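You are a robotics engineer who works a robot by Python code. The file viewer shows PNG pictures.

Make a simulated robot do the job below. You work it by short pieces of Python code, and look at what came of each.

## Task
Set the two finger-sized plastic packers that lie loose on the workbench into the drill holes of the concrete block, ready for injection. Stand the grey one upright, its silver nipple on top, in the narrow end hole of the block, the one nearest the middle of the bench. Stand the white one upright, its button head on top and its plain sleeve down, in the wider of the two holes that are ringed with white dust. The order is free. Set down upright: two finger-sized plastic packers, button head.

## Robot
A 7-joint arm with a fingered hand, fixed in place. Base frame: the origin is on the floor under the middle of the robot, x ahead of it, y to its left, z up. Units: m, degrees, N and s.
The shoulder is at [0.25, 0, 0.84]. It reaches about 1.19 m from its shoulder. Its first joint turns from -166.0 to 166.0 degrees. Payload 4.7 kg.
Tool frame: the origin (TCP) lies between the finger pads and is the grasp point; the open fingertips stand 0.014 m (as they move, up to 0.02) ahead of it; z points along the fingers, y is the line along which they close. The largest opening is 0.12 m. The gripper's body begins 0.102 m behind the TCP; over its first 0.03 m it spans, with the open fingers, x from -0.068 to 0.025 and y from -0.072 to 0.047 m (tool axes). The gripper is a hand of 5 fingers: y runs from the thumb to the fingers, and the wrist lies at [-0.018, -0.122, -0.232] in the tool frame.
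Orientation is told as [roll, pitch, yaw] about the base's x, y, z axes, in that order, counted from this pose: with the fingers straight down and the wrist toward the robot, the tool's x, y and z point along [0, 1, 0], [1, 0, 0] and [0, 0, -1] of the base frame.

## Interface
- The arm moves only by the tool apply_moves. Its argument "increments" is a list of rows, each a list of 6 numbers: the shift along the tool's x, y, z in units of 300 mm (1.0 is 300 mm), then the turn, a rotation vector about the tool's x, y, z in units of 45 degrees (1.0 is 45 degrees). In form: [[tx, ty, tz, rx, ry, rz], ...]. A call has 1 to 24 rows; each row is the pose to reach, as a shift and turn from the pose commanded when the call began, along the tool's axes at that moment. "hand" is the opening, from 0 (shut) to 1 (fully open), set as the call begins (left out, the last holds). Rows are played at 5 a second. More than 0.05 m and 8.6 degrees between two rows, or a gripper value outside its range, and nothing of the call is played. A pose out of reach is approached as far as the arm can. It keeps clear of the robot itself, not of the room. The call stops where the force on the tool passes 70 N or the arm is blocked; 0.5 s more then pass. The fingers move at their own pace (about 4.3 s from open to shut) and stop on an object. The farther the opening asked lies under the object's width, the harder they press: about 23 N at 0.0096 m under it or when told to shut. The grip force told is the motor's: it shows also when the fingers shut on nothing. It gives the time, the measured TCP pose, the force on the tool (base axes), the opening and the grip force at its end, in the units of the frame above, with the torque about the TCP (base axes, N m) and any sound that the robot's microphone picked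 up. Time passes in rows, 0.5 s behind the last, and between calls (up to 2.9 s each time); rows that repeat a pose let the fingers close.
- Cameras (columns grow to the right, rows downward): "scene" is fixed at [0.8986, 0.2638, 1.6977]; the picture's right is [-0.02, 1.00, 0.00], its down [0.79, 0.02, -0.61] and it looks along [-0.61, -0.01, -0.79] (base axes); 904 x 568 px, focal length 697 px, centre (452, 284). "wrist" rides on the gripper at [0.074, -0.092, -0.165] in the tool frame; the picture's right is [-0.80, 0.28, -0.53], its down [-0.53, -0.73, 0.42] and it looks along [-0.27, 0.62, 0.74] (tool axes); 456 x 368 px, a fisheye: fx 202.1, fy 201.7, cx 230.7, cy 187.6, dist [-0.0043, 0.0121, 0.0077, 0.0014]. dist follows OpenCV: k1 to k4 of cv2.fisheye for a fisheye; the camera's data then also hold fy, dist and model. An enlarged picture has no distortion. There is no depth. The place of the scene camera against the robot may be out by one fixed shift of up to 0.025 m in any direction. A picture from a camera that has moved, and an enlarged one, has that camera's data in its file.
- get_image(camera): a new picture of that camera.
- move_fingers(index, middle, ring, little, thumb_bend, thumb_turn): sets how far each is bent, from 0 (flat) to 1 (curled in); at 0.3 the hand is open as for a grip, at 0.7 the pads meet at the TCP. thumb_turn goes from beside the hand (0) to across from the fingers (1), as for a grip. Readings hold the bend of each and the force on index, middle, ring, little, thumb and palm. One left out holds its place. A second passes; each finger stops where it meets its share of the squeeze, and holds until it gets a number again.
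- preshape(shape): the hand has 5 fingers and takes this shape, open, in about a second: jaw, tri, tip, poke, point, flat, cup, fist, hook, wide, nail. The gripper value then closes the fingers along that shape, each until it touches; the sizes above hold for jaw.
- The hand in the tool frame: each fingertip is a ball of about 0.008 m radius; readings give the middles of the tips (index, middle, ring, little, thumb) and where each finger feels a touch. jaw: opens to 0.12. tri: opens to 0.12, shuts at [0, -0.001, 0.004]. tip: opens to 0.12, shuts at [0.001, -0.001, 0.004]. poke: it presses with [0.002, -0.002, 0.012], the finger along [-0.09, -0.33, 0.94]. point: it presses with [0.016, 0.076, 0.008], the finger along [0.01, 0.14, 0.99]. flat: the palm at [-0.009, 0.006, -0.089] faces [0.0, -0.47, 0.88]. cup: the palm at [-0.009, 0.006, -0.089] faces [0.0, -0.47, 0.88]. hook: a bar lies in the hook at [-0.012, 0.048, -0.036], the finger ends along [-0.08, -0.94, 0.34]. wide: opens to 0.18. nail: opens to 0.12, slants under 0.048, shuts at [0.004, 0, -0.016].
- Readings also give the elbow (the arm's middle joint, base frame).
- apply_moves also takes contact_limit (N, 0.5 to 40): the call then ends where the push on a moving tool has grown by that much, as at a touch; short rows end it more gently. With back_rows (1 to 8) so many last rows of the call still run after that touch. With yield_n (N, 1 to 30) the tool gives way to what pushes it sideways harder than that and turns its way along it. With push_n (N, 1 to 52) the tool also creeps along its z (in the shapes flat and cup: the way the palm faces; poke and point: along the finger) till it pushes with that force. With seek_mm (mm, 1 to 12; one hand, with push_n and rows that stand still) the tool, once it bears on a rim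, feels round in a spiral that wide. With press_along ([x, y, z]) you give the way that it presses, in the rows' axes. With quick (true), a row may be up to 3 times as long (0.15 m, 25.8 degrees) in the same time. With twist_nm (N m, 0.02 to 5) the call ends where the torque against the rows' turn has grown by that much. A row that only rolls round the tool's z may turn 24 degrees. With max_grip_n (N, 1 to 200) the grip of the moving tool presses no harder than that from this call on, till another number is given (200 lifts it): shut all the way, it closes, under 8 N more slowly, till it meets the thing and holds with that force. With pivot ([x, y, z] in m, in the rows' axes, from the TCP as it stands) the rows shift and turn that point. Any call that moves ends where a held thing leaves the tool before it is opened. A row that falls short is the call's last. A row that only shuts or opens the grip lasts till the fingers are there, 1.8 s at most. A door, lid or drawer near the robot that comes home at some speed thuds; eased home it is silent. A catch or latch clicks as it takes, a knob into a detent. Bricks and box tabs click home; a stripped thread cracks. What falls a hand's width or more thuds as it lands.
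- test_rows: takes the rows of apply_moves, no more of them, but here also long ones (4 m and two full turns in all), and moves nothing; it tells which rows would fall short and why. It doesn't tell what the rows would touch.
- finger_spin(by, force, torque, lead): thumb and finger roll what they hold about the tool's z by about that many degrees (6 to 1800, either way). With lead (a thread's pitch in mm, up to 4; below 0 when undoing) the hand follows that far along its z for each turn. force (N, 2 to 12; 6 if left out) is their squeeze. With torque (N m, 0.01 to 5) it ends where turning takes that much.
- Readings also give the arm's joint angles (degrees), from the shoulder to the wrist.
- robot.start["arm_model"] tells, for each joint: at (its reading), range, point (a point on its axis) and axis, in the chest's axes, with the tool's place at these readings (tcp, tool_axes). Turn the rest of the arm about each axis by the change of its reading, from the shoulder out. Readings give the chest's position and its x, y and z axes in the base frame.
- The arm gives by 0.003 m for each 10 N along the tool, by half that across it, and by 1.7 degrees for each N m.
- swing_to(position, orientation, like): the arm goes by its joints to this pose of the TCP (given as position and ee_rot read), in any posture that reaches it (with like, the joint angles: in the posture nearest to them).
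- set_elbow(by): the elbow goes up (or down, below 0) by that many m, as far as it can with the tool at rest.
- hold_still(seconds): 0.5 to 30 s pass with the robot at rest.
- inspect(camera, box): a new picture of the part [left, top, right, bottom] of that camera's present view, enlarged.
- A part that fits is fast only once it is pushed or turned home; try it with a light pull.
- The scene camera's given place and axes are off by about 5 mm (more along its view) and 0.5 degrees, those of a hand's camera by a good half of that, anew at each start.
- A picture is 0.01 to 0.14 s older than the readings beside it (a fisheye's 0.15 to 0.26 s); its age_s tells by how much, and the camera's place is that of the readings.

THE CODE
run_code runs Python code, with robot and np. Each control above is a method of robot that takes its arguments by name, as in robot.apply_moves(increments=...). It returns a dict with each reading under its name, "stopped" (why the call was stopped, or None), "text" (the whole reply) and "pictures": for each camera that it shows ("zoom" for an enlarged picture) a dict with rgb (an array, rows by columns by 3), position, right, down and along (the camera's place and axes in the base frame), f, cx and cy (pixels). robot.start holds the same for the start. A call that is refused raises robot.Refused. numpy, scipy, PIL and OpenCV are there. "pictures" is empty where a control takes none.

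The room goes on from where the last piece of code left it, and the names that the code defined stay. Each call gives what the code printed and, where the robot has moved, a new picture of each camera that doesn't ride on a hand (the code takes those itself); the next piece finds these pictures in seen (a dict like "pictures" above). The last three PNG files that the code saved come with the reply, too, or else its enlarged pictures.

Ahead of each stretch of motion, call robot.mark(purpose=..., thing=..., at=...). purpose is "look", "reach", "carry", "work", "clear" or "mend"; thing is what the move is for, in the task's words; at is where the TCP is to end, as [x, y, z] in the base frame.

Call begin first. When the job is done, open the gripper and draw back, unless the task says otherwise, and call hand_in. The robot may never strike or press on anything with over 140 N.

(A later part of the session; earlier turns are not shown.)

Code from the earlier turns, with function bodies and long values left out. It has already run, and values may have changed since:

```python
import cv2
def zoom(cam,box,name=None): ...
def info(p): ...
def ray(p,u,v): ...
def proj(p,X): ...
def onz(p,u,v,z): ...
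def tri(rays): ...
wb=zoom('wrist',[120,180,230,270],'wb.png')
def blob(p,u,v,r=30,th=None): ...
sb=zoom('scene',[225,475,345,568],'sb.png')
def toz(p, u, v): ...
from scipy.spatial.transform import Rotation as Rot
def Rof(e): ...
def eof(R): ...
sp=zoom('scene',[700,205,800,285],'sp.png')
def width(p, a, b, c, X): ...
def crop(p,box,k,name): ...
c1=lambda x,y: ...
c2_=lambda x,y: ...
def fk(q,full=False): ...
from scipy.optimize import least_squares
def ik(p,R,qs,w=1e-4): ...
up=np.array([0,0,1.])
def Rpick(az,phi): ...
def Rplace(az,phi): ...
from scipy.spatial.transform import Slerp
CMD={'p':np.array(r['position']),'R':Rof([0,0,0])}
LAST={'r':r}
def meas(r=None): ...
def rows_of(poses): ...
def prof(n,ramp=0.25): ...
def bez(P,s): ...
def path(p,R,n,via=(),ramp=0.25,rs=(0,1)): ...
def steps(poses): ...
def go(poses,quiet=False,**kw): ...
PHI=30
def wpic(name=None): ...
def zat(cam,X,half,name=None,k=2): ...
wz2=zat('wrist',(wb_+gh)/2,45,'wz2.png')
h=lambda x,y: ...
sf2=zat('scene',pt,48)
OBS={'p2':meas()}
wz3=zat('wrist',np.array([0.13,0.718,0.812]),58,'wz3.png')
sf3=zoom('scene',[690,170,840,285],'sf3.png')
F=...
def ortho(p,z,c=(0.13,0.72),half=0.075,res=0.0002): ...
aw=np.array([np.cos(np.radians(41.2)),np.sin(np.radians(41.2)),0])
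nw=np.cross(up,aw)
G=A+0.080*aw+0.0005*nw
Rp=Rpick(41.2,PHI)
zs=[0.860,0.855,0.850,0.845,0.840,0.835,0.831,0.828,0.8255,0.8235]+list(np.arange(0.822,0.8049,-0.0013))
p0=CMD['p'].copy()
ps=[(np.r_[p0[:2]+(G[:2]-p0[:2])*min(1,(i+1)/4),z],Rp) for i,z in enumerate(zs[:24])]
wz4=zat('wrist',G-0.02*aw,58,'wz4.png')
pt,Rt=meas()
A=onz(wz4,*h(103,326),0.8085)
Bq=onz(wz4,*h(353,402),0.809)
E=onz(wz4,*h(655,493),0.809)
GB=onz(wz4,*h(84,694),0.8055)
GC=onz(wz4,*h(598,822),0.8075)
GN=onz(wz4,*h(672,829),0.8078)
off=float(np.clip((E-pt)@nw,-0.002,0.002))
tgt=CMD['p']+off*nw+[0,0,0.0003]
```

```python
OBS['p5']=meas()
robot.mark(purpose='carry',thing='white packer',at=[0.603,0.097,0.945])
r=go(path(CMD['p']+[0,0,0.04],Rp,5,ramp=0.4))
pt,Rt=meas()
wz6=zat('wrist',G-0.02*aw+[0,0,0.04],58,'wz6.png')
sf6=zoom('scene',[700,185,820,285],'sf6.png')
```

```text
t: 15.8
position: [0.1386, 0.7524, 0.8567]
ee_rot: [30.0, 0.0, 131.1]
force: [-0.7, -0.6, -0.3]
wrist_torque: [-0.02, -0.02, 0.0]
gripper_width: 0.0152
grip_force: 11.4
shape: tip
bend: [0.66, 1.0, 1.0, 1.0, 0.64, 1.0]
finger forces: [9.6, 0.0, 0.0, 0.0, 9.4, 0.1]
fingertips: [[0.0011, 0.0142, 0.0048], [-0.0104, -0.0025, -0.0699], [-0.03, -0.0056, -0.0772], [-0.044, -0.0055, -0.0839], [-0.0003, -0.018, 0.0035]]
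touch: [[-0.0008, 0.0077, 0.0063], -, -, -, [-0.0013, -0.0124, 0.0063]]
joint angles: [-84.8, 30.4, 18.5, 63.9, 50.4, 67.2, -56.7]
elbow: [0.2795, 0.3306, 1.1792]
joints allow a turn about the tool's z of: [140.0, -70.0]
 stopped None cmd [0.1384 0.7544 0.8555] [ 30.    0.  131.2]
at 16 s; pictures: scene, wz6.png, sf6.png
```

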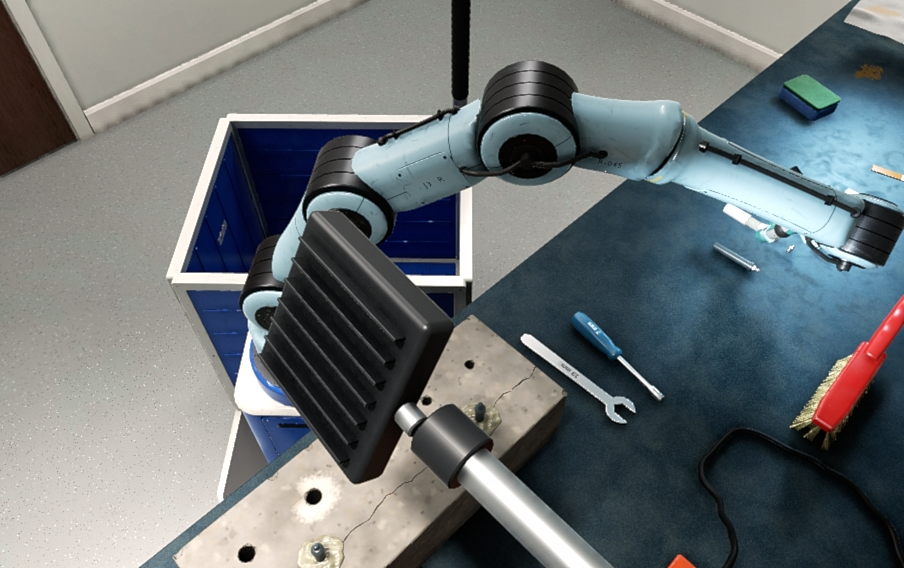

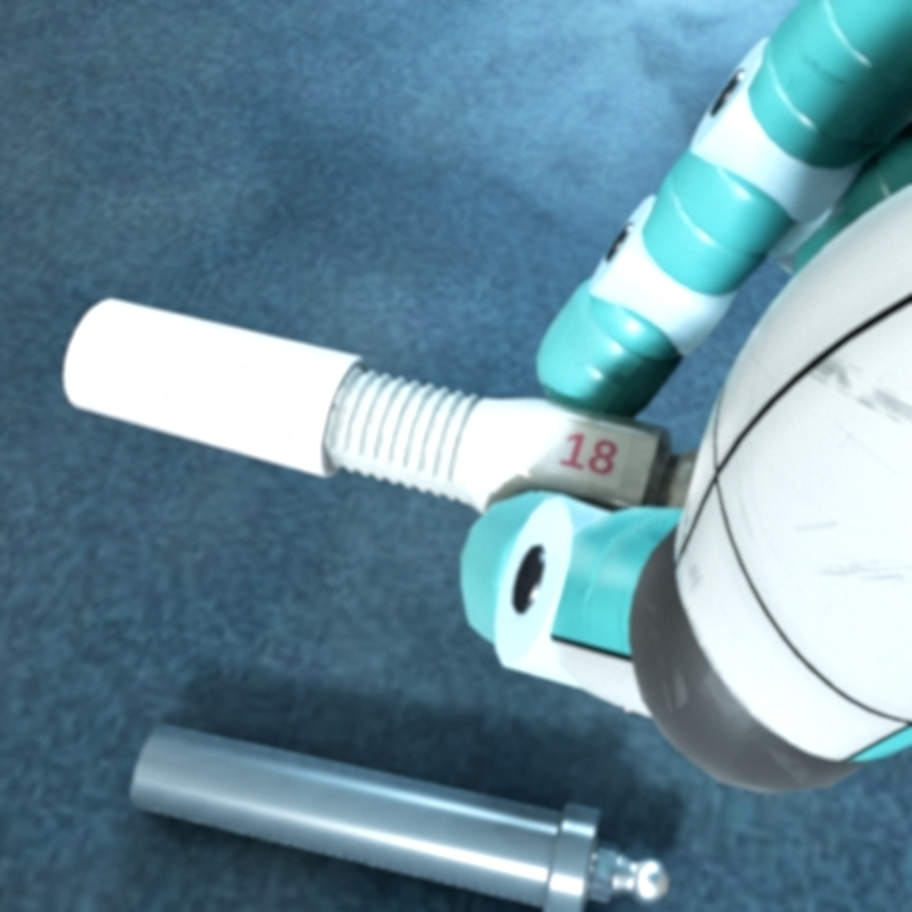

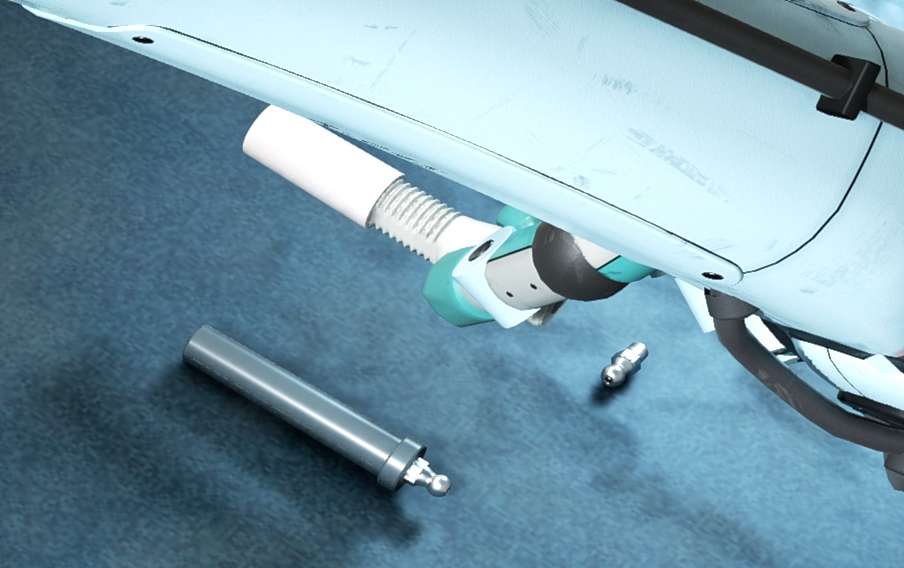

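```python
AZ4=-50
Rq=Rplace(AZ4,PHI)
cW=np.array([-0.001,-0.0024,0.0063]);dW=np.array([0.866,-0.02,0.5]);dW/=np.linalg.norm(dW)
h4=onz(wb,270.4,247.5,0.899);print(h4,onz(sb,630,137,0.905))
tgt=np.array([0.604,0.096,0.928])-Rq@(cW+0.080*dW);print(tgt)
ps=path(tgt,Rq,24,via=[(0.16,0.70,1.06),(0.50,0.20,1.13)],ramp=0.2)
print(steps(ps));print(robot.test_rows(increments=rows_of(ps))['text'])
q=np.array(LAST['r']['joint angles'])
for p,R in ps[1::2]:
    q,e=ik(p,R,q);print(p.round(3),q.round(0),round(e,3),'wrist',(p+R@[-0.018,-0.122,-0.232]).round(3),'cam',(p+R@[0.074,-0.092,-0.165]).round(3),'tip',(p+R@(cW+0.08*dW)).round(3))
```

```text
[0.6078 0.0946 0.899 ] [0.602  0.0971 0.905 ]
[0.6032 0.1031 1.0103]
(np.float64(0.05413098175541469), np.float64(6.124070455685119))
every row is in reach
fingertips at the last pose, as now bent (base frame): [[0.617, 0.109, 1.008], [0.566, 0.144, 1.055], [0.567, 0.14, 1.077], [0.567, 0.138, 1.092], [0.592, 0.09, 1.01]]
[0.141 0.749 0.871] [-85.  29.  18.  65.  48.  66. -53.] 0.0 wrist [0.311 0.739 1.071] cam [0.205 0.691 1.055] tip [0.08  0.694 0.863]
[0.153 0.728 0.91 ] [-86.  23.  17.  68.  39.  63. -45.] 0.0 wrist [0.297 0.706 1.128] cam [0.19  0.666 1.1  ] tip [0.089 0.677 0.895]
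[0.183 0.678 0.96 ] [-87.  14.  16.  75.  26.  61. -33.] 0.0 wrist [0.285 0.644 1.2  ] cam [0.18  0.617 1.153] tip [0.118 0.635 0.934]
[0.227 0.61  1.001] [-87.   4.  15.  82.  13.  61. -21.] 0.0 wrist [0.281 0.57  1.255] cam [0.184 0.555 1.191] tip [0.162 0.576 0.964]
[0.281 0.531 1.032] [-86.  -6.  15.  89.  -0.  63. -12.] 0.0 wrist [0.285 0.491 1.292] cam [0.198 0.486 1.212] tip [0.219 0.504 0.985]
[0.34  0.445 1.054] [-84. -15.  15.  97. -12.  65.  -6.] 0.0 wrist [0.295 0.411 1.311] cam [0.223 0.414 1.218] tip [0.285 0.424 0.997]
[0.402 0.357 1.067] [-80. -24.  15. 104. -24.  67.  -1.] 0.0 wrist [0.31  0.335 1.311] cam [0.256 0.345 1.207] tip [0.355 0.342 1.   ]
[0.463 0.274 1.068] [-74. -32.  15. 112. -35.  67.   1.] 0.0 wrist [0.328 0.269 1.293] cam [0.295 0.283 1.181] tip [0.426 0.263 0.995]
[0.52  0.2   1.059] [-66. -38.  17. 118. -46.  63.   5.] 0.0 wrist [0.348 0.217 1.258] cam [0.337 0.232 1.142] tip [0.495 0.192 0.981]
[0.568 0.141 1.039] [-57. -42.  21. 124. -59.  58.  14.] 0.0 wrist [0.369 0.183 1.205] cam [0.38  0.197 1.089] tip [0.556 0.134 0.958]
[0.595 0.112 1.019] [-53. -44.  26. 127. -71.  56.  24.] 0.0 wrist [0.382 0.173 1.161] cam [0.407 0.184 1.046] tip [0.592 0.105 0.937]
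[0.603 0.103 1.01 ] [-52. -45.  29. 127. -75.  56.  29.] 0.0 wrist [0.386 0.172 1.142] cam [0.417 0.182 1.029] tip [0.604 0.096 0.928]
at 16 s; pictures: scene
```

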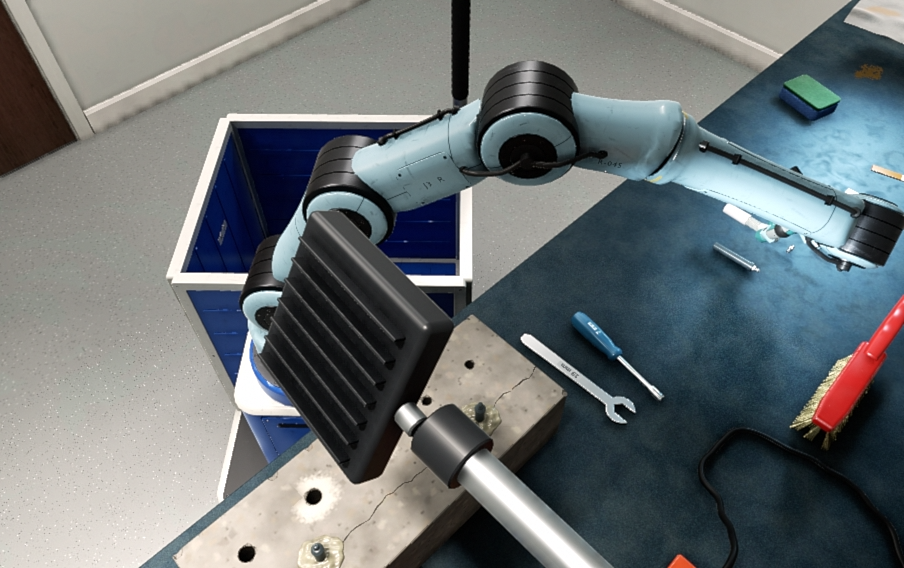

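```python
def path(p,R,n,via=(),ramp=0.25,rs=(0,1)):
    sl=Slerp([0,1],Rot.from_matrix([CMD['R'],R]))
    ts=np.linspace(0,1,200);P=np.array([bez([CMD['p'],*via,p],t) for t in ts])
    L=np.r_[0,np.cumsum(np.linalg.norm(np.diff(P,axis=0),axis=1)+1e-9)];L/=L[-1]
    return [(bez([CMD['p'],*via,p],np.interp(s,L,ts)),sl(np.clip((s-rs[0])/(rs[1]-rs[0]),0,1)).as_matrix()) for s in prof(n,ramp)]
ps=path(tgt,Rq,24,via=[(0.16,0.70,1.06),(0.48,0.20,1.12)],ramp=0.22,rs=(0,0.92))
print(steps(ps))
r=go(ps)
OBS['p7']=meas();pt,Rt=meas()
w7=wpic('w7.png')
wz7=zat('wrist',np.array([0.604,0.096,0.95]),65,'wz7.png');info(wz7)
sf7=zoom('scene',[250,440,370,535],'sf7.png');info(sf7)
```

```text
(np.float64(0.045728075683352506), np.float64(6.820457082754594))
t: 21.0
position: [0.6031, 0.1039, 1.0101]
ee_rot: [-60.0, 0.3, 39.9]
force: [0.1, 0.3, 0.1]
wrist_torque: [-0.01, 0.01, 0.04]
gripper_width: 0.0147
grip_force: 12.5
shape: tip
bend: [0.66, 1.0, 1.0, 1.0, 0.64, 1.0]
finger forces: [9.5, 0.0, 0.0, 0.1, 9.3, 0.0]
fingertips: [[0.0011, 0.0142, 0.0048], [-0.0104, -0.0025, -0.0699], [-0.03, -0.0056, -0.0772], [-0.044, -0.0055, -0.0839], [0.001, -0.0181, 0.0033]]
touch: [[0.0001, 0.0078, 0.0053], -, -, -, [-0.0008, -0.0125, 0.006]]
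joint angles: [-51.8, -42.5, 25.3, 129.2, -75.5, 55.7, 30.2]
elbow: [0.1285, -0.1518, 1.2646]
joints allow a turn about the tool's z of: [120.0, -210.0]
 stopped None cmd [0.6032 0.1031 1.0103] [-60.   0.  40.]
{'position': array([0.4171, 0.1837, 1.0298]), 'right': array([0.184 , 0.2216, 0.9576]), 'down': array([-0.1526, -0.956 ,  0.2506]), 'along': array([ 0.971 , -0.1922, -0.1422]), 'f': 567.9, 'cx': 433.5, 'cy': 108.3, 'age_s': 0.184} (456, 456, 3)
{'position': array([0.8986, 0.2638, 1.6977]), 'right': array([-0.021 ,  0.9998,  0.    ]), 'down': array([ 0.7904,  0.0166, -0.6123]), 'along': array([-0.6122, -0.0129, -0.7906]), 'f': 4165.8, 'cx': 1301.0, 'cy': -932.7, 'age_s': 0.028} (568, 904, 3)
at 21 s; pictures: scene, w7.png, wz7.png, sf7.png
```

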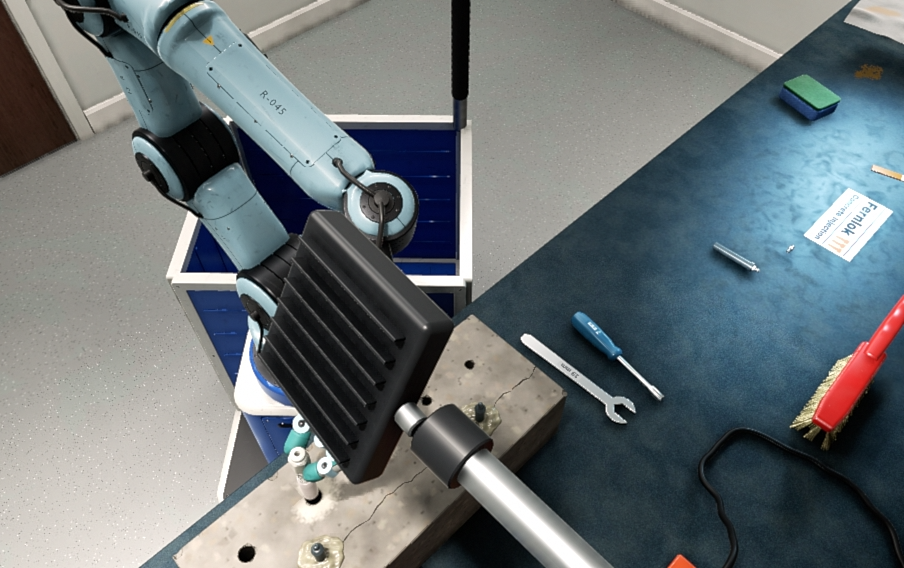

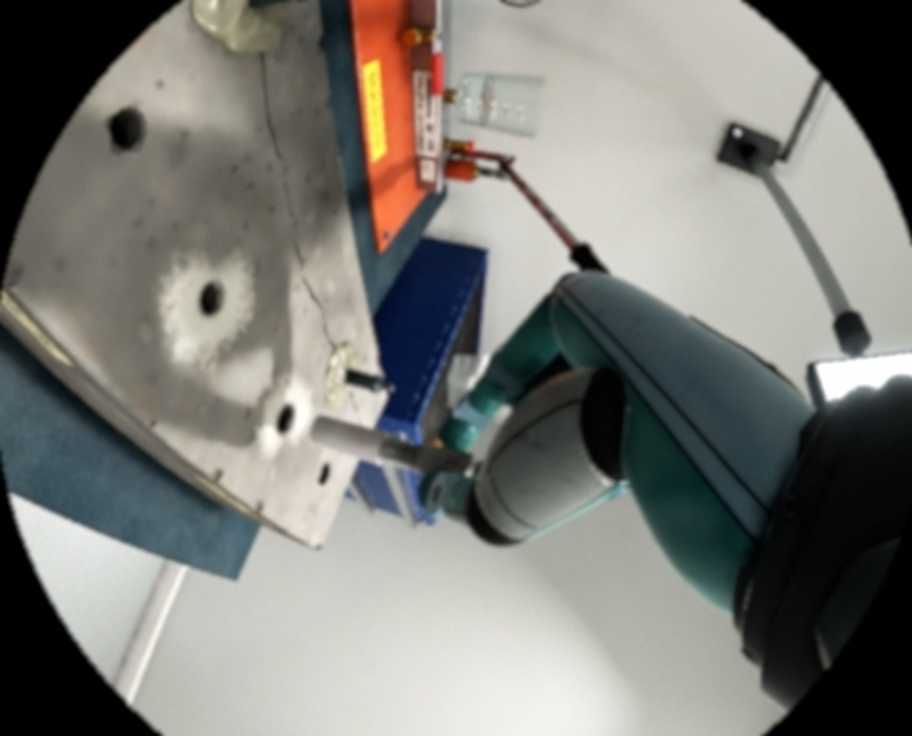

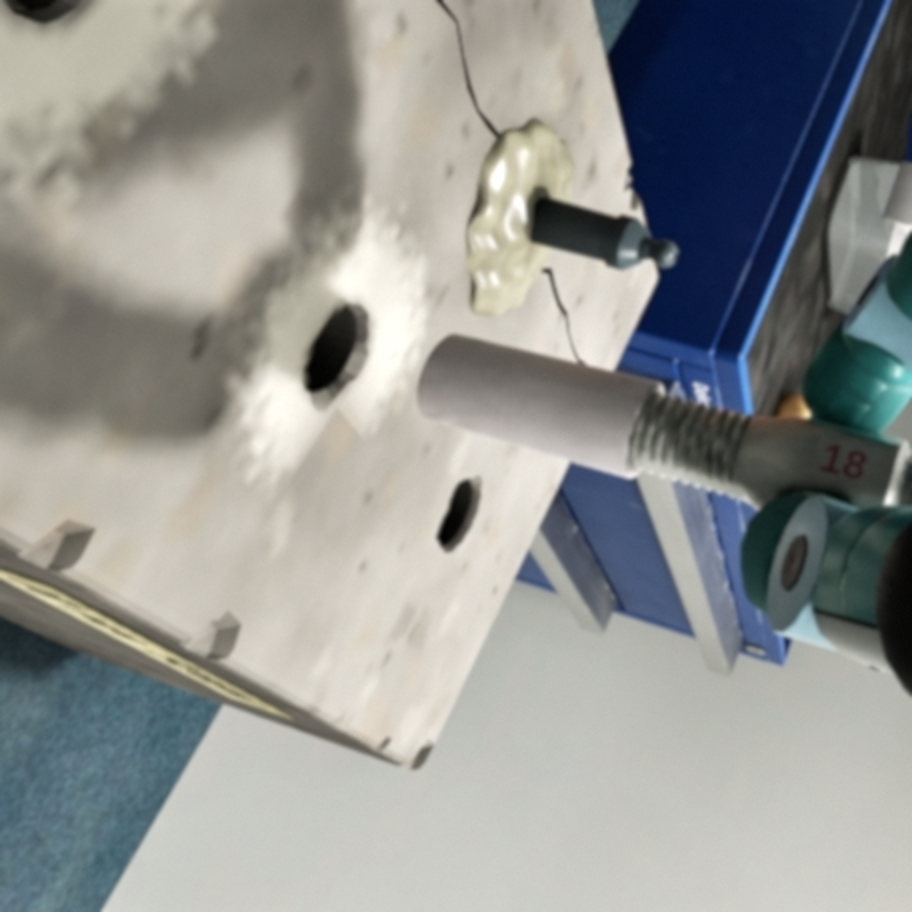

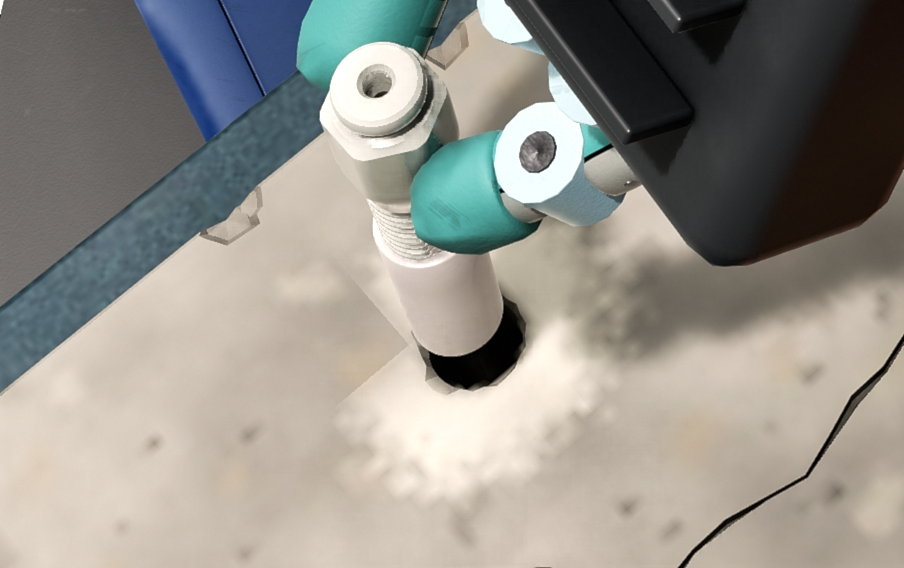

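```python
wz7b=zat('wrist',np.array([0.604,0.096,0.918]),24,'wz7b.png');info(wz7b)
crop(sf7,(300,20,560,410),3,'c1.png')
crop(sb,(555,65,695,200),7,'c2.png')
```

```text
{'position': array([0.4171, 0.1837, 1.0298]), 'right': array([0.184 , 0.2216, 0.9576]), 'down': array([-0.1526, -0.956 ,  0.2506]), 'along': array([ 0.971 , -0.1922, -0.1422]), 'f': 1543.2, 'cx': 908.9, 'cy': 26.3, 'age_s': 0.184} (456, 456, 3)
at 21 s; pictures: wz7b.png, c1.png, c2.png
```

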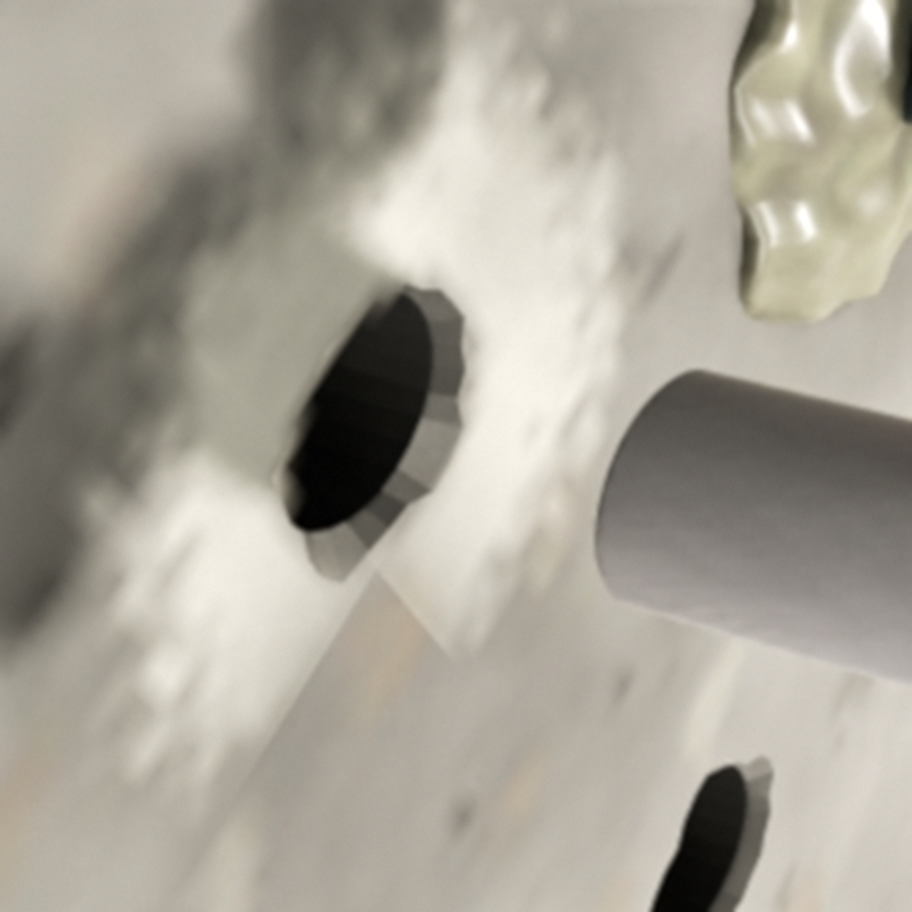

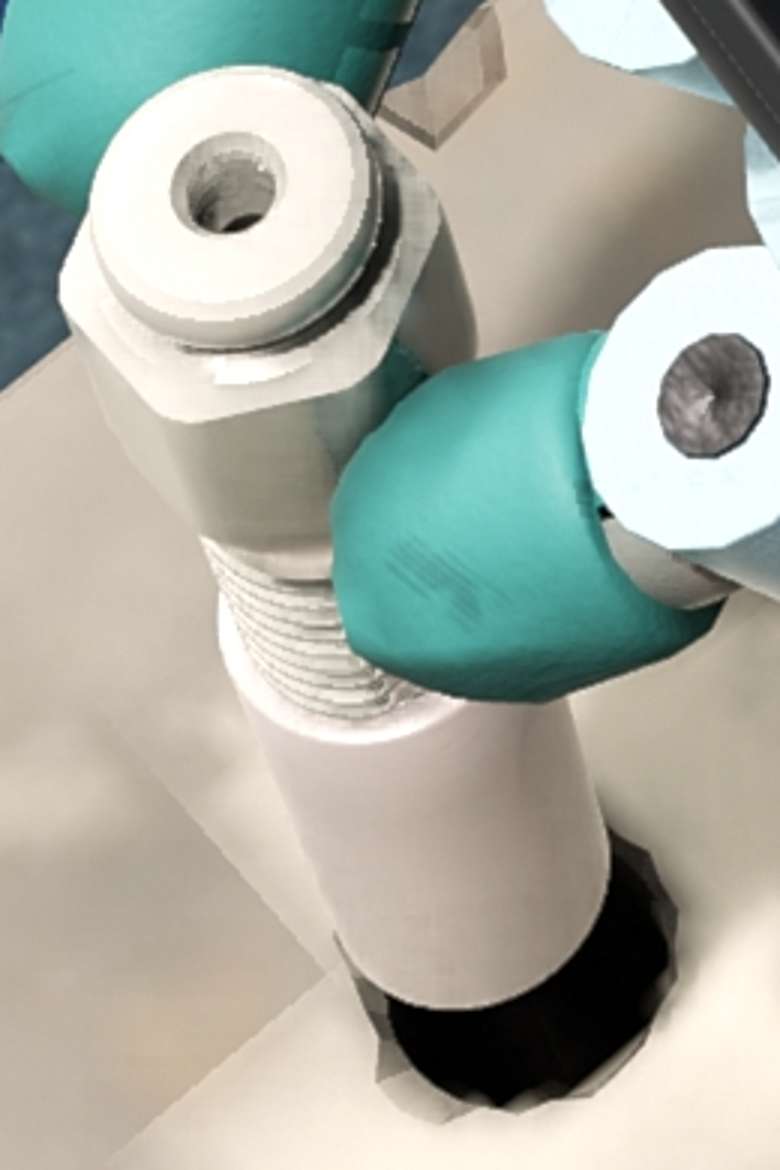

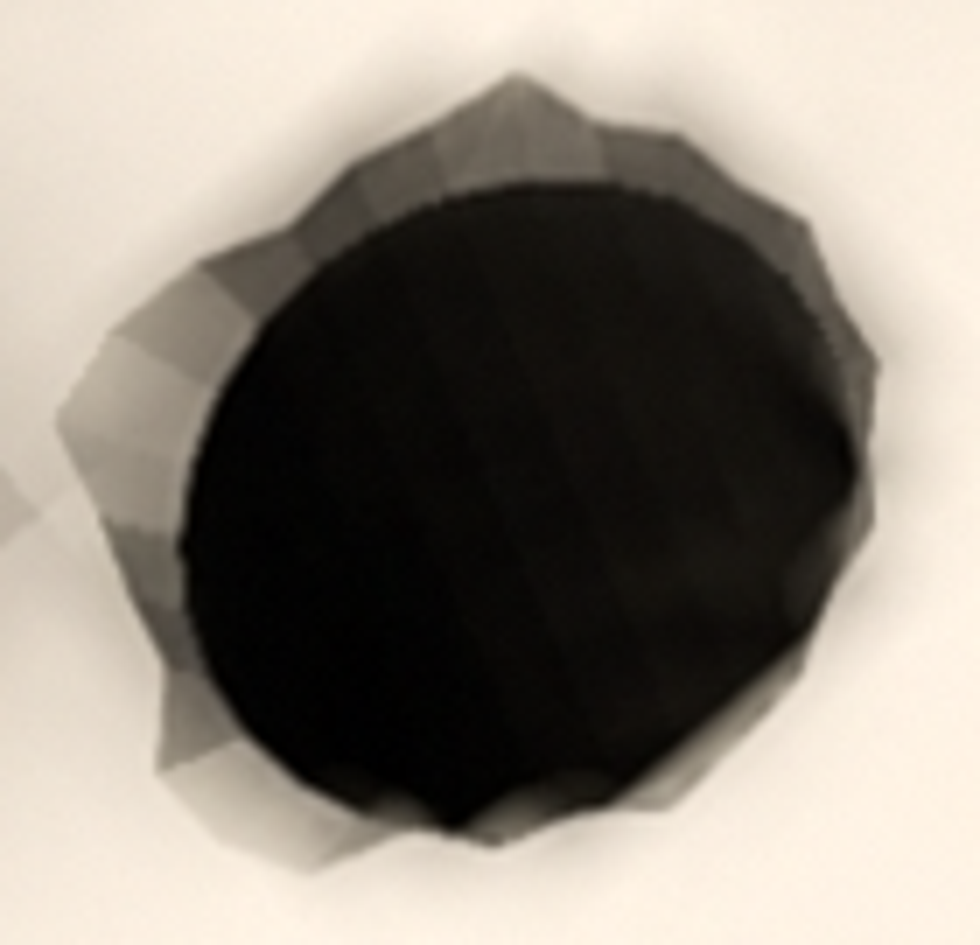

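```python
def circ_res(p,pts,C,n,rad,sh):
    out=[]
    for uv in pts:
        o,d=ray(p,*uv);o=o+sh
        e1=np.cross(n,[1,0,0.]);e1/=np.linalg.norm(e1);e2=np.cross(n,e1)
        X=o+d*((C-o)@n)/(d@n);sg=np.sign(np.linalg.norm(X-C)-rad)
        th=np.linspace(0,2*np.pi,2000);P=C+rad*(np.outer(np.cos(th),e1)+np.outer(np.sin(th),e2))
        dd=np.linalg.norm(np.cross(P-o,d),axis=1);k=dd.argmin()
        t=-np.sin(th[k])*e1+np.cos(th[k])*e2;m=np.cross(t,d);m/=np.linalg.norm(m)
        out.append(sg*abs((P[k]-o)@m))
    return out
def sil_res(p,pts,C,n,radf,sh):
    out=[]
    for uv in pts:
        o,d=ray(p,*uv);o=o+sh;m=np.cross(n,d);m/=np.linalg.norm(m)
        X,_=tri([(o,d),(C,n)])
        out.append(abs((C-o)@m)-radf((X-C)@n))
    return out
def pt_res(p,uv,X,sh):
    o,d=ray(p,*uv);o=o+sh;return list(np.cross(X-o,d))
Z3=np.zeros(3)
k1=lambda x,y:(300+x/3,20+y/3);k2=lambda x,y:(555+x/7,65+y/7)
hs=[k2(*a) for a in [(183,545),(198,450),(255,335),(375,228),(440,198),(560,182),(665,198),(770,262),(835,355),(857,460),(200,660),(250,738),(330,800)]]
hw=[h(*a) for a in [(405,292),(425,312),(433,350),(427,400),(410,445),(383,487),(350,518),(315,531),(293,520)]]
bs=[k1(*a) for a in [(350,965),(385,993),(450,1010),(520,995),(575,950),(603,900)]]
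ss=[k1(*a) for a in [(232,690),(275,795),(325,915),(572,712),(600,810)]]
ts=[k1(*a) for a in [(222,645),(255,705),(300,735),(350,744),(410,732),(455,705)]]
bw=[h(*a) for a in [(680,374),(645,405),(615,455),(598,515),(599,565)]]
sw=[h(*a) for a in [(720,374),(810,395),(905,417),(630,603),(760,640),(900,680)]]
sw2=[h(*a) for a in [(655,381),(625,473)]]
tw=[h(*a) for a in [(643,398),(631,425),(628,450)]]
def f(x):
    Hc=x[:3];Bc=x[3:6];n=np.r_[x[6:8],1];n/=np.linalg.norm(n);sh=x[8:11];rh,rp,L,Ls=x[11:15]
    res=circ_res(sb,hs,Hc,up,rh,sh)+circ_res(wz7b,hw,Hc,up,rh,Z3)+circ_res(sf7,bs,Bc,n,rp-0.0002,sh)+circ_res(wz7b,bw,Bc,n,rp-0.0002,Z3)
    res+=sil_res(sf7,ss,Bc,n,lambda s:rp,sh)+sil_res(wz7b,sw,Bc,n,lambda s:rp,Z3)+sil_res(wz7,sw2,Bc,n,lambda s:rp,Z3)
    res+=circ_res(sf7,ts,Bc+Ls*n,n,rp,sh)+circ_res(wz7,tw,Bc+Ls*n,n,rp,Z3)
    res+=list(2*np.array(pt_res(sf7,k1(228,183),Bc+L*n,sh)))+[(L-0.0955)*0.2]+list((sh-[0.002,-0.001,-0.005])*0.03)
    return np.array(res)*1000
s=least_squares(f,np.r_[0.604,0.096,0.90,0.604,0.096,0.928,0,0,0,0,0,0.0098,0.0088,0.095,0.041],x_scale=np.r_[[.001]*6,.01,.01,[.001]*7],diff_step=None)
x=s.x;print(x,s.fun.round(2))
pt,Rt=meas();n=np.r_[x[6:8],1];n/=np.linalg.norm(n)
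print('tilt',np.degrees(x[6:8]),'tip-hole',x[3:6]-x[:3],'tip in tool',Rt.T@(x[3:6]-pt),'axis',Rt.T@-n,'grip pt',Rt.T@(x[3:6]+0.079*n-pt))
```

```text
[ 0.6131  0.0915  0.9017  0.6156  0.0918  0.925  -0.0102  0.0251 -0.0006 -0.012  -0.0343  0.0088  0.0087  0.0972  0.0404] [-0.13 -0.12 -0.05  0.    0.02 -0.09 -0.06 -0.07 -0.04 -0.05 -0.02 -0.07 -0.1   0.21  0.09 -0.03 -0.03 -0.03 -0.    0.1   0.32  0.14  0.11  0.1   0.17  0.27  0.2   0.2
 -0.13 -0.14 -0.04 -0.02 -0.01  0.34  0.15 -0.13  0.09 -0.11 -0.19  0.04  0.29  0.19  0.19  0.21  0.86 -0.09  0.09 -0.05 -0.08 -0.15 -0.28 -0.4  -1.38 -2.43 -1.52  0.06
  0.11 -0.05  0.34 -0.08 -0.33 -0.88]
tilt [-0.5854  1.4398] tip-hole [0.0026 0.0003 0.0233] tip in tool [0.065  0.0023 0.0576] axis [ 0.8528 -0.003   0.5222] grip pt [-0.0023  0.0025  0.0163]
at 21 s; pictures: none, as the robot has not moved
```

```python
wz7c=zat('wrist',np.array([0.604,0.096,0.992]),34,'wz7c.png');info(wz7c)
print('corner',tri([ray(sf7,*k1(328,972)),ray(wz7b,*h(379,570))]))
print('hole',tri([ray(sb,*k2(520,505)),ray(wz7b,*h(356,410))]))
print('bottom',tri([ray(sf7,*k1(465,880)),ray(wz7b,*h(658,485))]))
print('sleeve top',tri([ray(sf7,*k1(372,603)),ray(wz7,*h(648,428))]))
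print('port top',tri([ray(sb,638,432),ray(wz7,*h(678,256))]),tri([ray(wb,317,118),ray(wz7,*h(678,256))]))
print('hole ww',tri([ray(wb,270.4,247.5),ray(wz7b,*h(356,410))]))
for nm,X in (('grip',pt+Rt@cW),('index',pt+Rt@[0.0011,0.0142,0.0048]),('thumb',pt+Rt@[0.001,-0.0181,0.0033])): print(nm,X,proj(sf7,X))
```

```text
{'position': array([0.4171, 0.1837, 1.0298]), 'right': array([0.184 , 0.2216, 0.9576]), 'down': array([-0.1526, -0.956 ,  0.2506]), 'along': array([ 0.971 , -0.1922, -0.1422]), 'f': 1235.6, 'cx': 366.1, 'cy': -64.1, 'age_s': 0.184} (456, 456, 3)
corner (array([0.6044, 0.0849, 0.9107]), [np.float64(0.00045955672711424204), np.float64(0.0004595567271141918)])
hole (array([0.603 , 0.0969, 0.9081]), [np.float64(0.0007346071567094367), np.float64(0.0007346071567094451)])
bottom (array([0.6054, 0.0968, 0.9298]), [np.float64(0.0006360203887510046), np.float64(0.00063602038875106)])
sleeve top (array([0.6046, 0.0984, 0.9719]), [np.float64(2.9731488325650364e-05), np.float64(2.9731488325480896e-05)])
port top (array([0.6703, 0.114 , 0.9502]), [np.float64(0.0013636688377189235), np.float64(0.0013636688377187723)]) (array([0.6698, 0.1135, 0.9507]), [np.float64(0.0006247573568548796), np.float64(0.0006247573568548784)])
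hole ww (array([0.6046, 0.0958, 0.9072]), [np.float64(0.0003596741938048348), np.float64(0.00035967419380488527)])
grip [0.6051 0.0978 1.0078] [385.5358 142.1628]
index [0.6163 0.1102 1.0067] [448.2927 207.8093]
thumb [0.5907 0.0905 1.0077] [357.0731  64.6661]
at 21 s; pictures: wz7c.png
```

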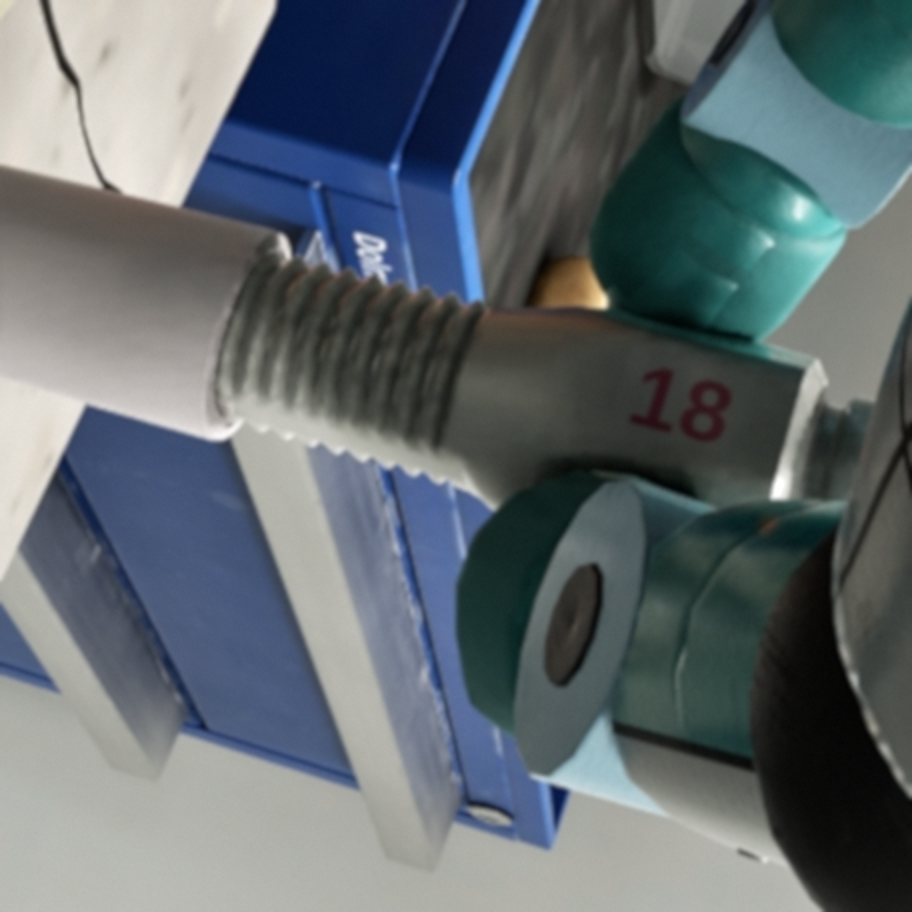

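```python
sw3=[h(*a) for a in [(10,172),(140,201),(270,232),(20,384),(200,436)]]
tw3=[h(*a) for a in [(262,252),(238,298),(220,355),(214,405)]]
def f(x):
    Hc=x[:3];Bc=x[3:6];n=np.r_[x[6:8],1];n/=np.linalg.norm(n);sh=x[8:11];rh,rp,L,Ls=x[11:15]
    res=circ_res(sb,hs,Hc,up,rh,sh)+circ_res(wz7b,hw,Hc,up,rh,Z3)+circ_res(sf7,bs,Bc,n,rp-0.0001,sh)+circ_res(wz7b,bw,Bc,n,rp-0.0001,Z3)
    res+=sil_res(sf7,ss,Bc,n,lambda s:rp,sh)+sil_res(wz7b,sw,Bc,n,lambda s:rp,Z3)+sil_res(wz7c,sw3,Bc,n,lambda s:rp,Z3)
    res+=circ_res(sf7,ts,Bc+Ls*n,n,rp,sh)+circ_res(wz7c,tw3,Bc+Ls*n,n,rp,Z3)
    res+=list(2*np.array(pt_res(sf7,k1(228,183),Bc+L*n,sh)))+[(L-0.0955)*0.1]+list(sh*0.15)
    return np.array(res)*1000
s=least_squares(f,np.r_[0.603,0.0969,0.908,0.6054,0.0968,0.9298,0,0.02,0,0,0,0.0095,0.009,0.095,0.042],x_scale=np.r_[[.001]*6,.01,.01,[.001]*7],loss='soft_l1',f_scale=0.15)
x=s.x;print(x,s.fun.round(2))
n=np.r_[x[6:8],1];n/=np.linalg.norm(n)
print('tilt',np.degrees(x[6:8]),'tip-hole',x[3:6]-x[:3],'tip in tool',Rt.T@(x[3:6]-pt),'axis',Rt.T@-n,'grip pt',Rt.T@(x[3:6]+0.079*n-pt))
```

```text
[ 0.61    0.0929  0.9034  0.6127  0.0931  0.9269 -0.0117  0.0254  0.008  -0.004  -0.0012  0.0091  0.0089  0.1016  0.0428] [-0.03 -0.03  0.02  0.07  0.08 -0.04  0.    0.    0.04  0.05  0.09  0.05  0.03 -0.12 -0.03 -0.03  0.01  0.01 -0.01 -0.01 -0.03 -0.36 -0.01 -0.09 -0.05  0.07  0.05  0.14
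 -0.19 -0.04  0.09  0.08 -0.04  0.44  0.22 -0.09  0.27  0.08 -0.5  -0.27 -0.02 -0.25 -0.25 -0.24 -0.54 -0.02  0.32  0.04  0.09  0.16  0.09  0.11  0.06 -0.05 -0.17  0.2
  0.04 -0.03 -0.15  0.05  0.04 -0.03  0.61  1.2  -0.6  -0.18]
tilt [-0.6725  1.455 ] tip-hole [0.0027 0.0002 0.0235] tip in tool [0.0648 0.0008 0.0541] axis [ 0.8522 -0.002   0.5232] grip pt [-0.0025  0.001   0.0127]
at 21 s; pictures: none, as the robot has not moved
```

```python
def align(n): 
    v=np.cross(n,up);return Rot.from_rotvec(v/np.linalg.norm(v)*np.arcsin(np.linalg.norm(v))).as_matrix()
tip=np.array([0.6055,0.0970,0.9298]);Hole4=np.array([0.603,0.0969,0.9105])
dR=align(n)
newp=Hole4+[0,0,0.004]+dR@(pt-tip)
tipT=Rt.T@(tip-pt)
Rq2=dR@Rt
r=go(path(newp,Rq2,4,ramp=0.4))
pt,Rt=meas();print('tip',pt+Rt@tipT)
wz8b=zat('wrist',np.array([0.604,0.096,0.918]),24,'wz8b.png')
wz8c=zat('wrist',np.array([0.604,0.096,0.975]),34,'wz8c.png')
sf8=zoom('scene',[250,440,370,535]);crop(sf8,(300,20,560,410),3,'c1.png')
```

```text
t: 22.2
position: [0.6019, 0.1014, 0.9966]
ee_rot: [-58.6, -0.2, 40.0]
force: [0.1, 0.0, -1.1]
wrist_torque: [0.0, -0.02, 0.01]
gripper_width: 0.0143
grip_force: 11.8
shape: tip
bend: [0.66, 1.0, 1.0, 1.0, 0.64, 1.0]
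finger forces: [9.5, 0.0, 0.1, 0.0, 9.3, 0.1]
fingertips: [[0.0011, 0.0142, 0.0048], [-0.0104, -0.0025, -0.0699], [-0.03, -0.0056, -0.0772], [-0.044, -0.0055, -0.0839], [0.001, -0.0181, 0.0033]]
touch: [[-0.0008, 0.0073, 0.0054], -, -, -, [-0.0013, -0.0118, 0.0067]]
joint angles: [-50.8, -43.3, 26.1, 130.3, -75.8, 53.8, 32.0]
elbow: [0.1248, -0.1539, 1.2622]
joints allow a turn about the tool's z of: [130.0, -210.0]
 stopped None cmd [0.6015 0.1018 0.995 ] [-58.4528  -0.1173  39.9025]
tip [0.6036 0.0965 0.9161]
at 22 s; pictures: scene, wz8b.png, wz8c.png, c1.png
```

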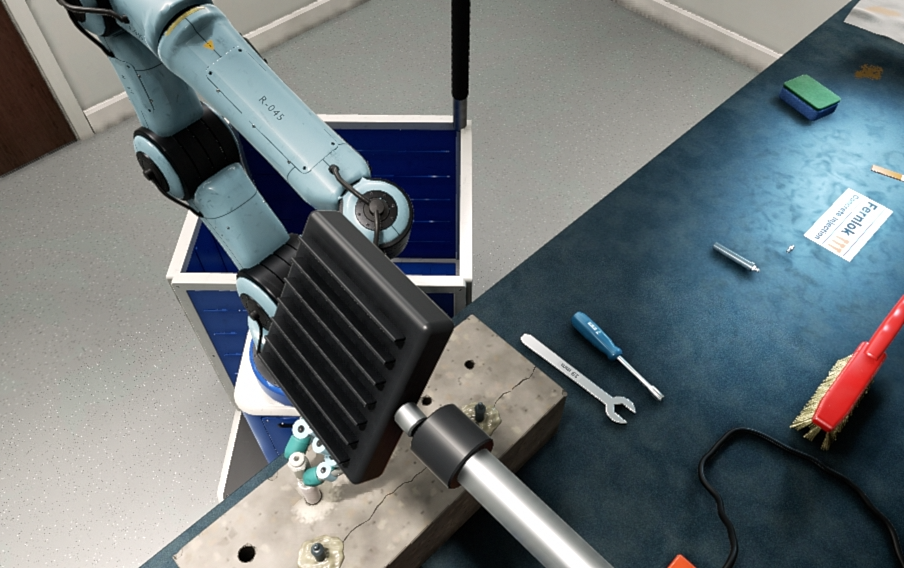

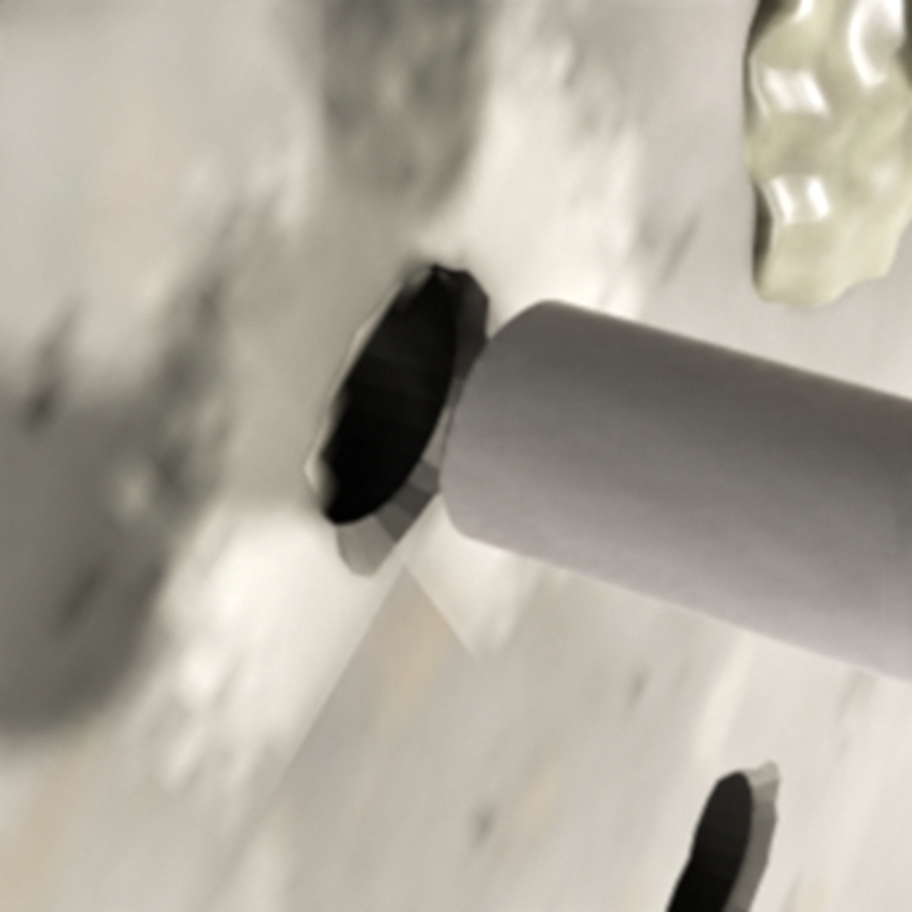

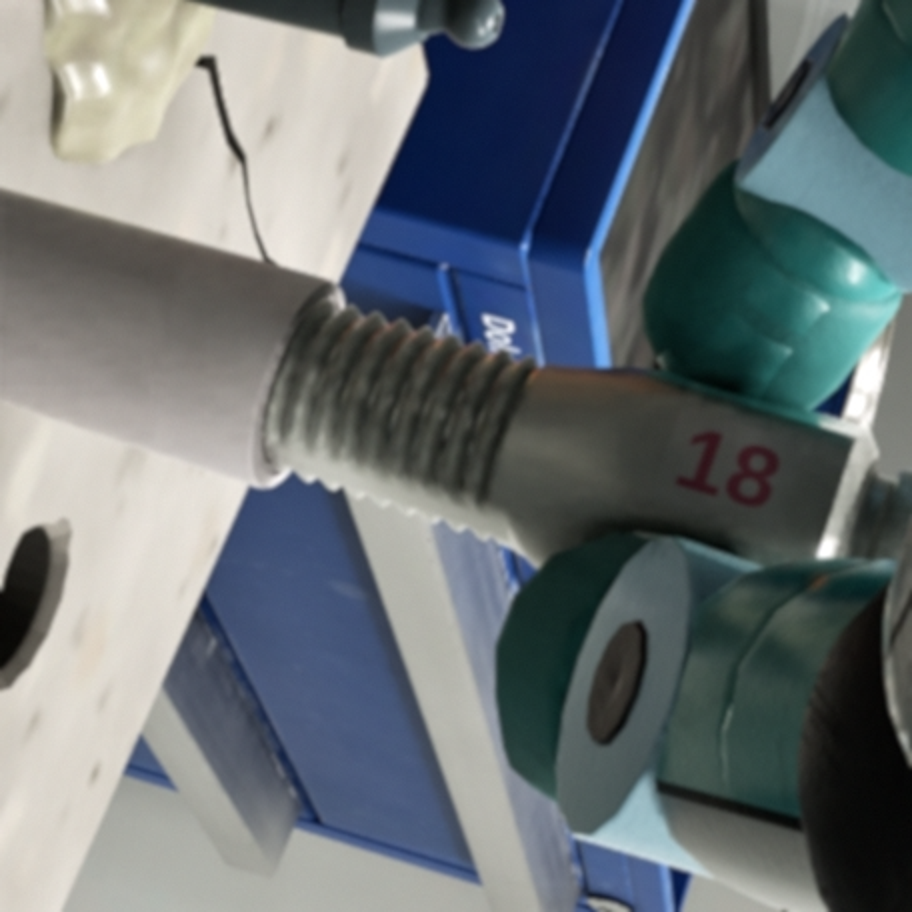

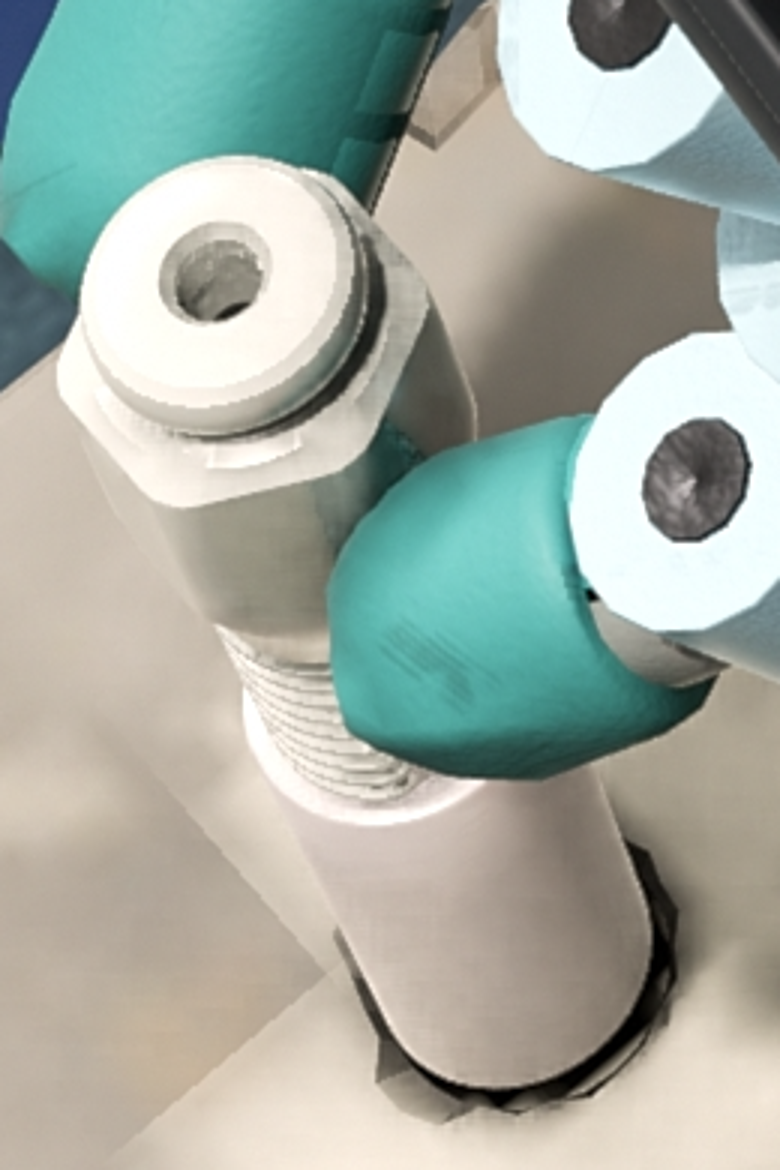

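```python
Hh,_=tri([ray(sb,*k2(520,505)),ray(wz8b,*h(386,393))]);print(Hh,_)
Bb,_=tri([ray(sf8,*k1(508,956)),ray(wz8b,*h(505,418))]);print(Bb,_,Bb-Hh)
Tt,_=tri([ray(sf8,*k1(393,684)),ray(wz8c,*h(298,386))]);print(Tt,_,Tt-Bb)
print('head',onz(sf8,*k1(215,273),Bb[2]+0.097)-Bb)
```

```text
[0.6035 0.0974 0.9093] [np.float64(0.0005114791689737741), np.float64(0.0005114791689737611)]
[0.6054 0.0974 0.917 ] [np.float64(0.0007488364888296819), np.float64(0.0007488364888296231)] [ 0.0019 -0.      0.0077]
[0.604  0.0967 0.9584] [np.float64(0.00069158898170031), np.float64(0.0006915889817002588)] [-0.0013 -0.0006  0.0414]
head [-0.0034 -0.0015  0.097 ]
at 22 s; pictures: none, as the robot has not moved
```

```python
n=np.array([-0.0031,-0.0013,0.097]);n/=np.linalg.norm(n);dR=align(n)
pt,Rt=meas();tipT=Rt.T@(Bb-pt)
Rq3=dR@Rt
p1=np.r_[Hh[:2],0.9145]+dR@(pt-Bb)
ps=path(p1,Rq3,3,ramp=0.3)+[(p1-[0,0,0.0015*i],Rq3) for i in range(1,11)]
r=go(ps,contact_limit=3)
pt,Rt=meas();print('tip',pt+Rt@tipT)
wz9=zat('wrist',np.array([0.604,0.096,0.945]),55,'wz9.png')
sf9=zoom('scene',[250,440,370,535]);crop(sf9,(300,20,560,410),3,'c1.png')
```

```text
t: 25.2
position: [0.6036, 0.102, 0.9811]
ee_rot: [-58.0, 1.3, 40.0]
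force: [-0.4, -0.1, 0.9]
wrist_torque: [-0.01, -0.02, 0.01]
gripper_width: 0.0148
grip_force: 12.3
shape: tip
bend: [0.66, 1.0, 1.0, 1.0, 0.63, 1.0]
finger forces: [9.9, 0.0, 0.1, 0.0, 9.8, 0.0]
fingertips: [[0.0011, 0.0142, 0.0048], [-0.0104, -0.0025, -0.0699], [-0.03, -0.0056, -0.0772], [-0.044, -0.0055, -0.0839], [0.001, -0.0181, 0.0033]]
touch: [[0.0002, 0.0072, 0.0056], -, -, -, [-0.0007, -0.0127, 0.0063]]
joint angles: [-50.0, -42.4, 26.9, 130.5, -75.4, 52.7, 32.1]
elbow: [0.1306, -0.1474, 1.2667]
joints allow a turn about the tool's z of: [130.0, -210.0]
 stopped None cmd [0.6026 0.1025 0.9791] [-58.0113   1.6955  40.0077]
tip [0.605  0.0973 0.9015]
at 25 s; pictures: scene, wz9.png, c1.png
```

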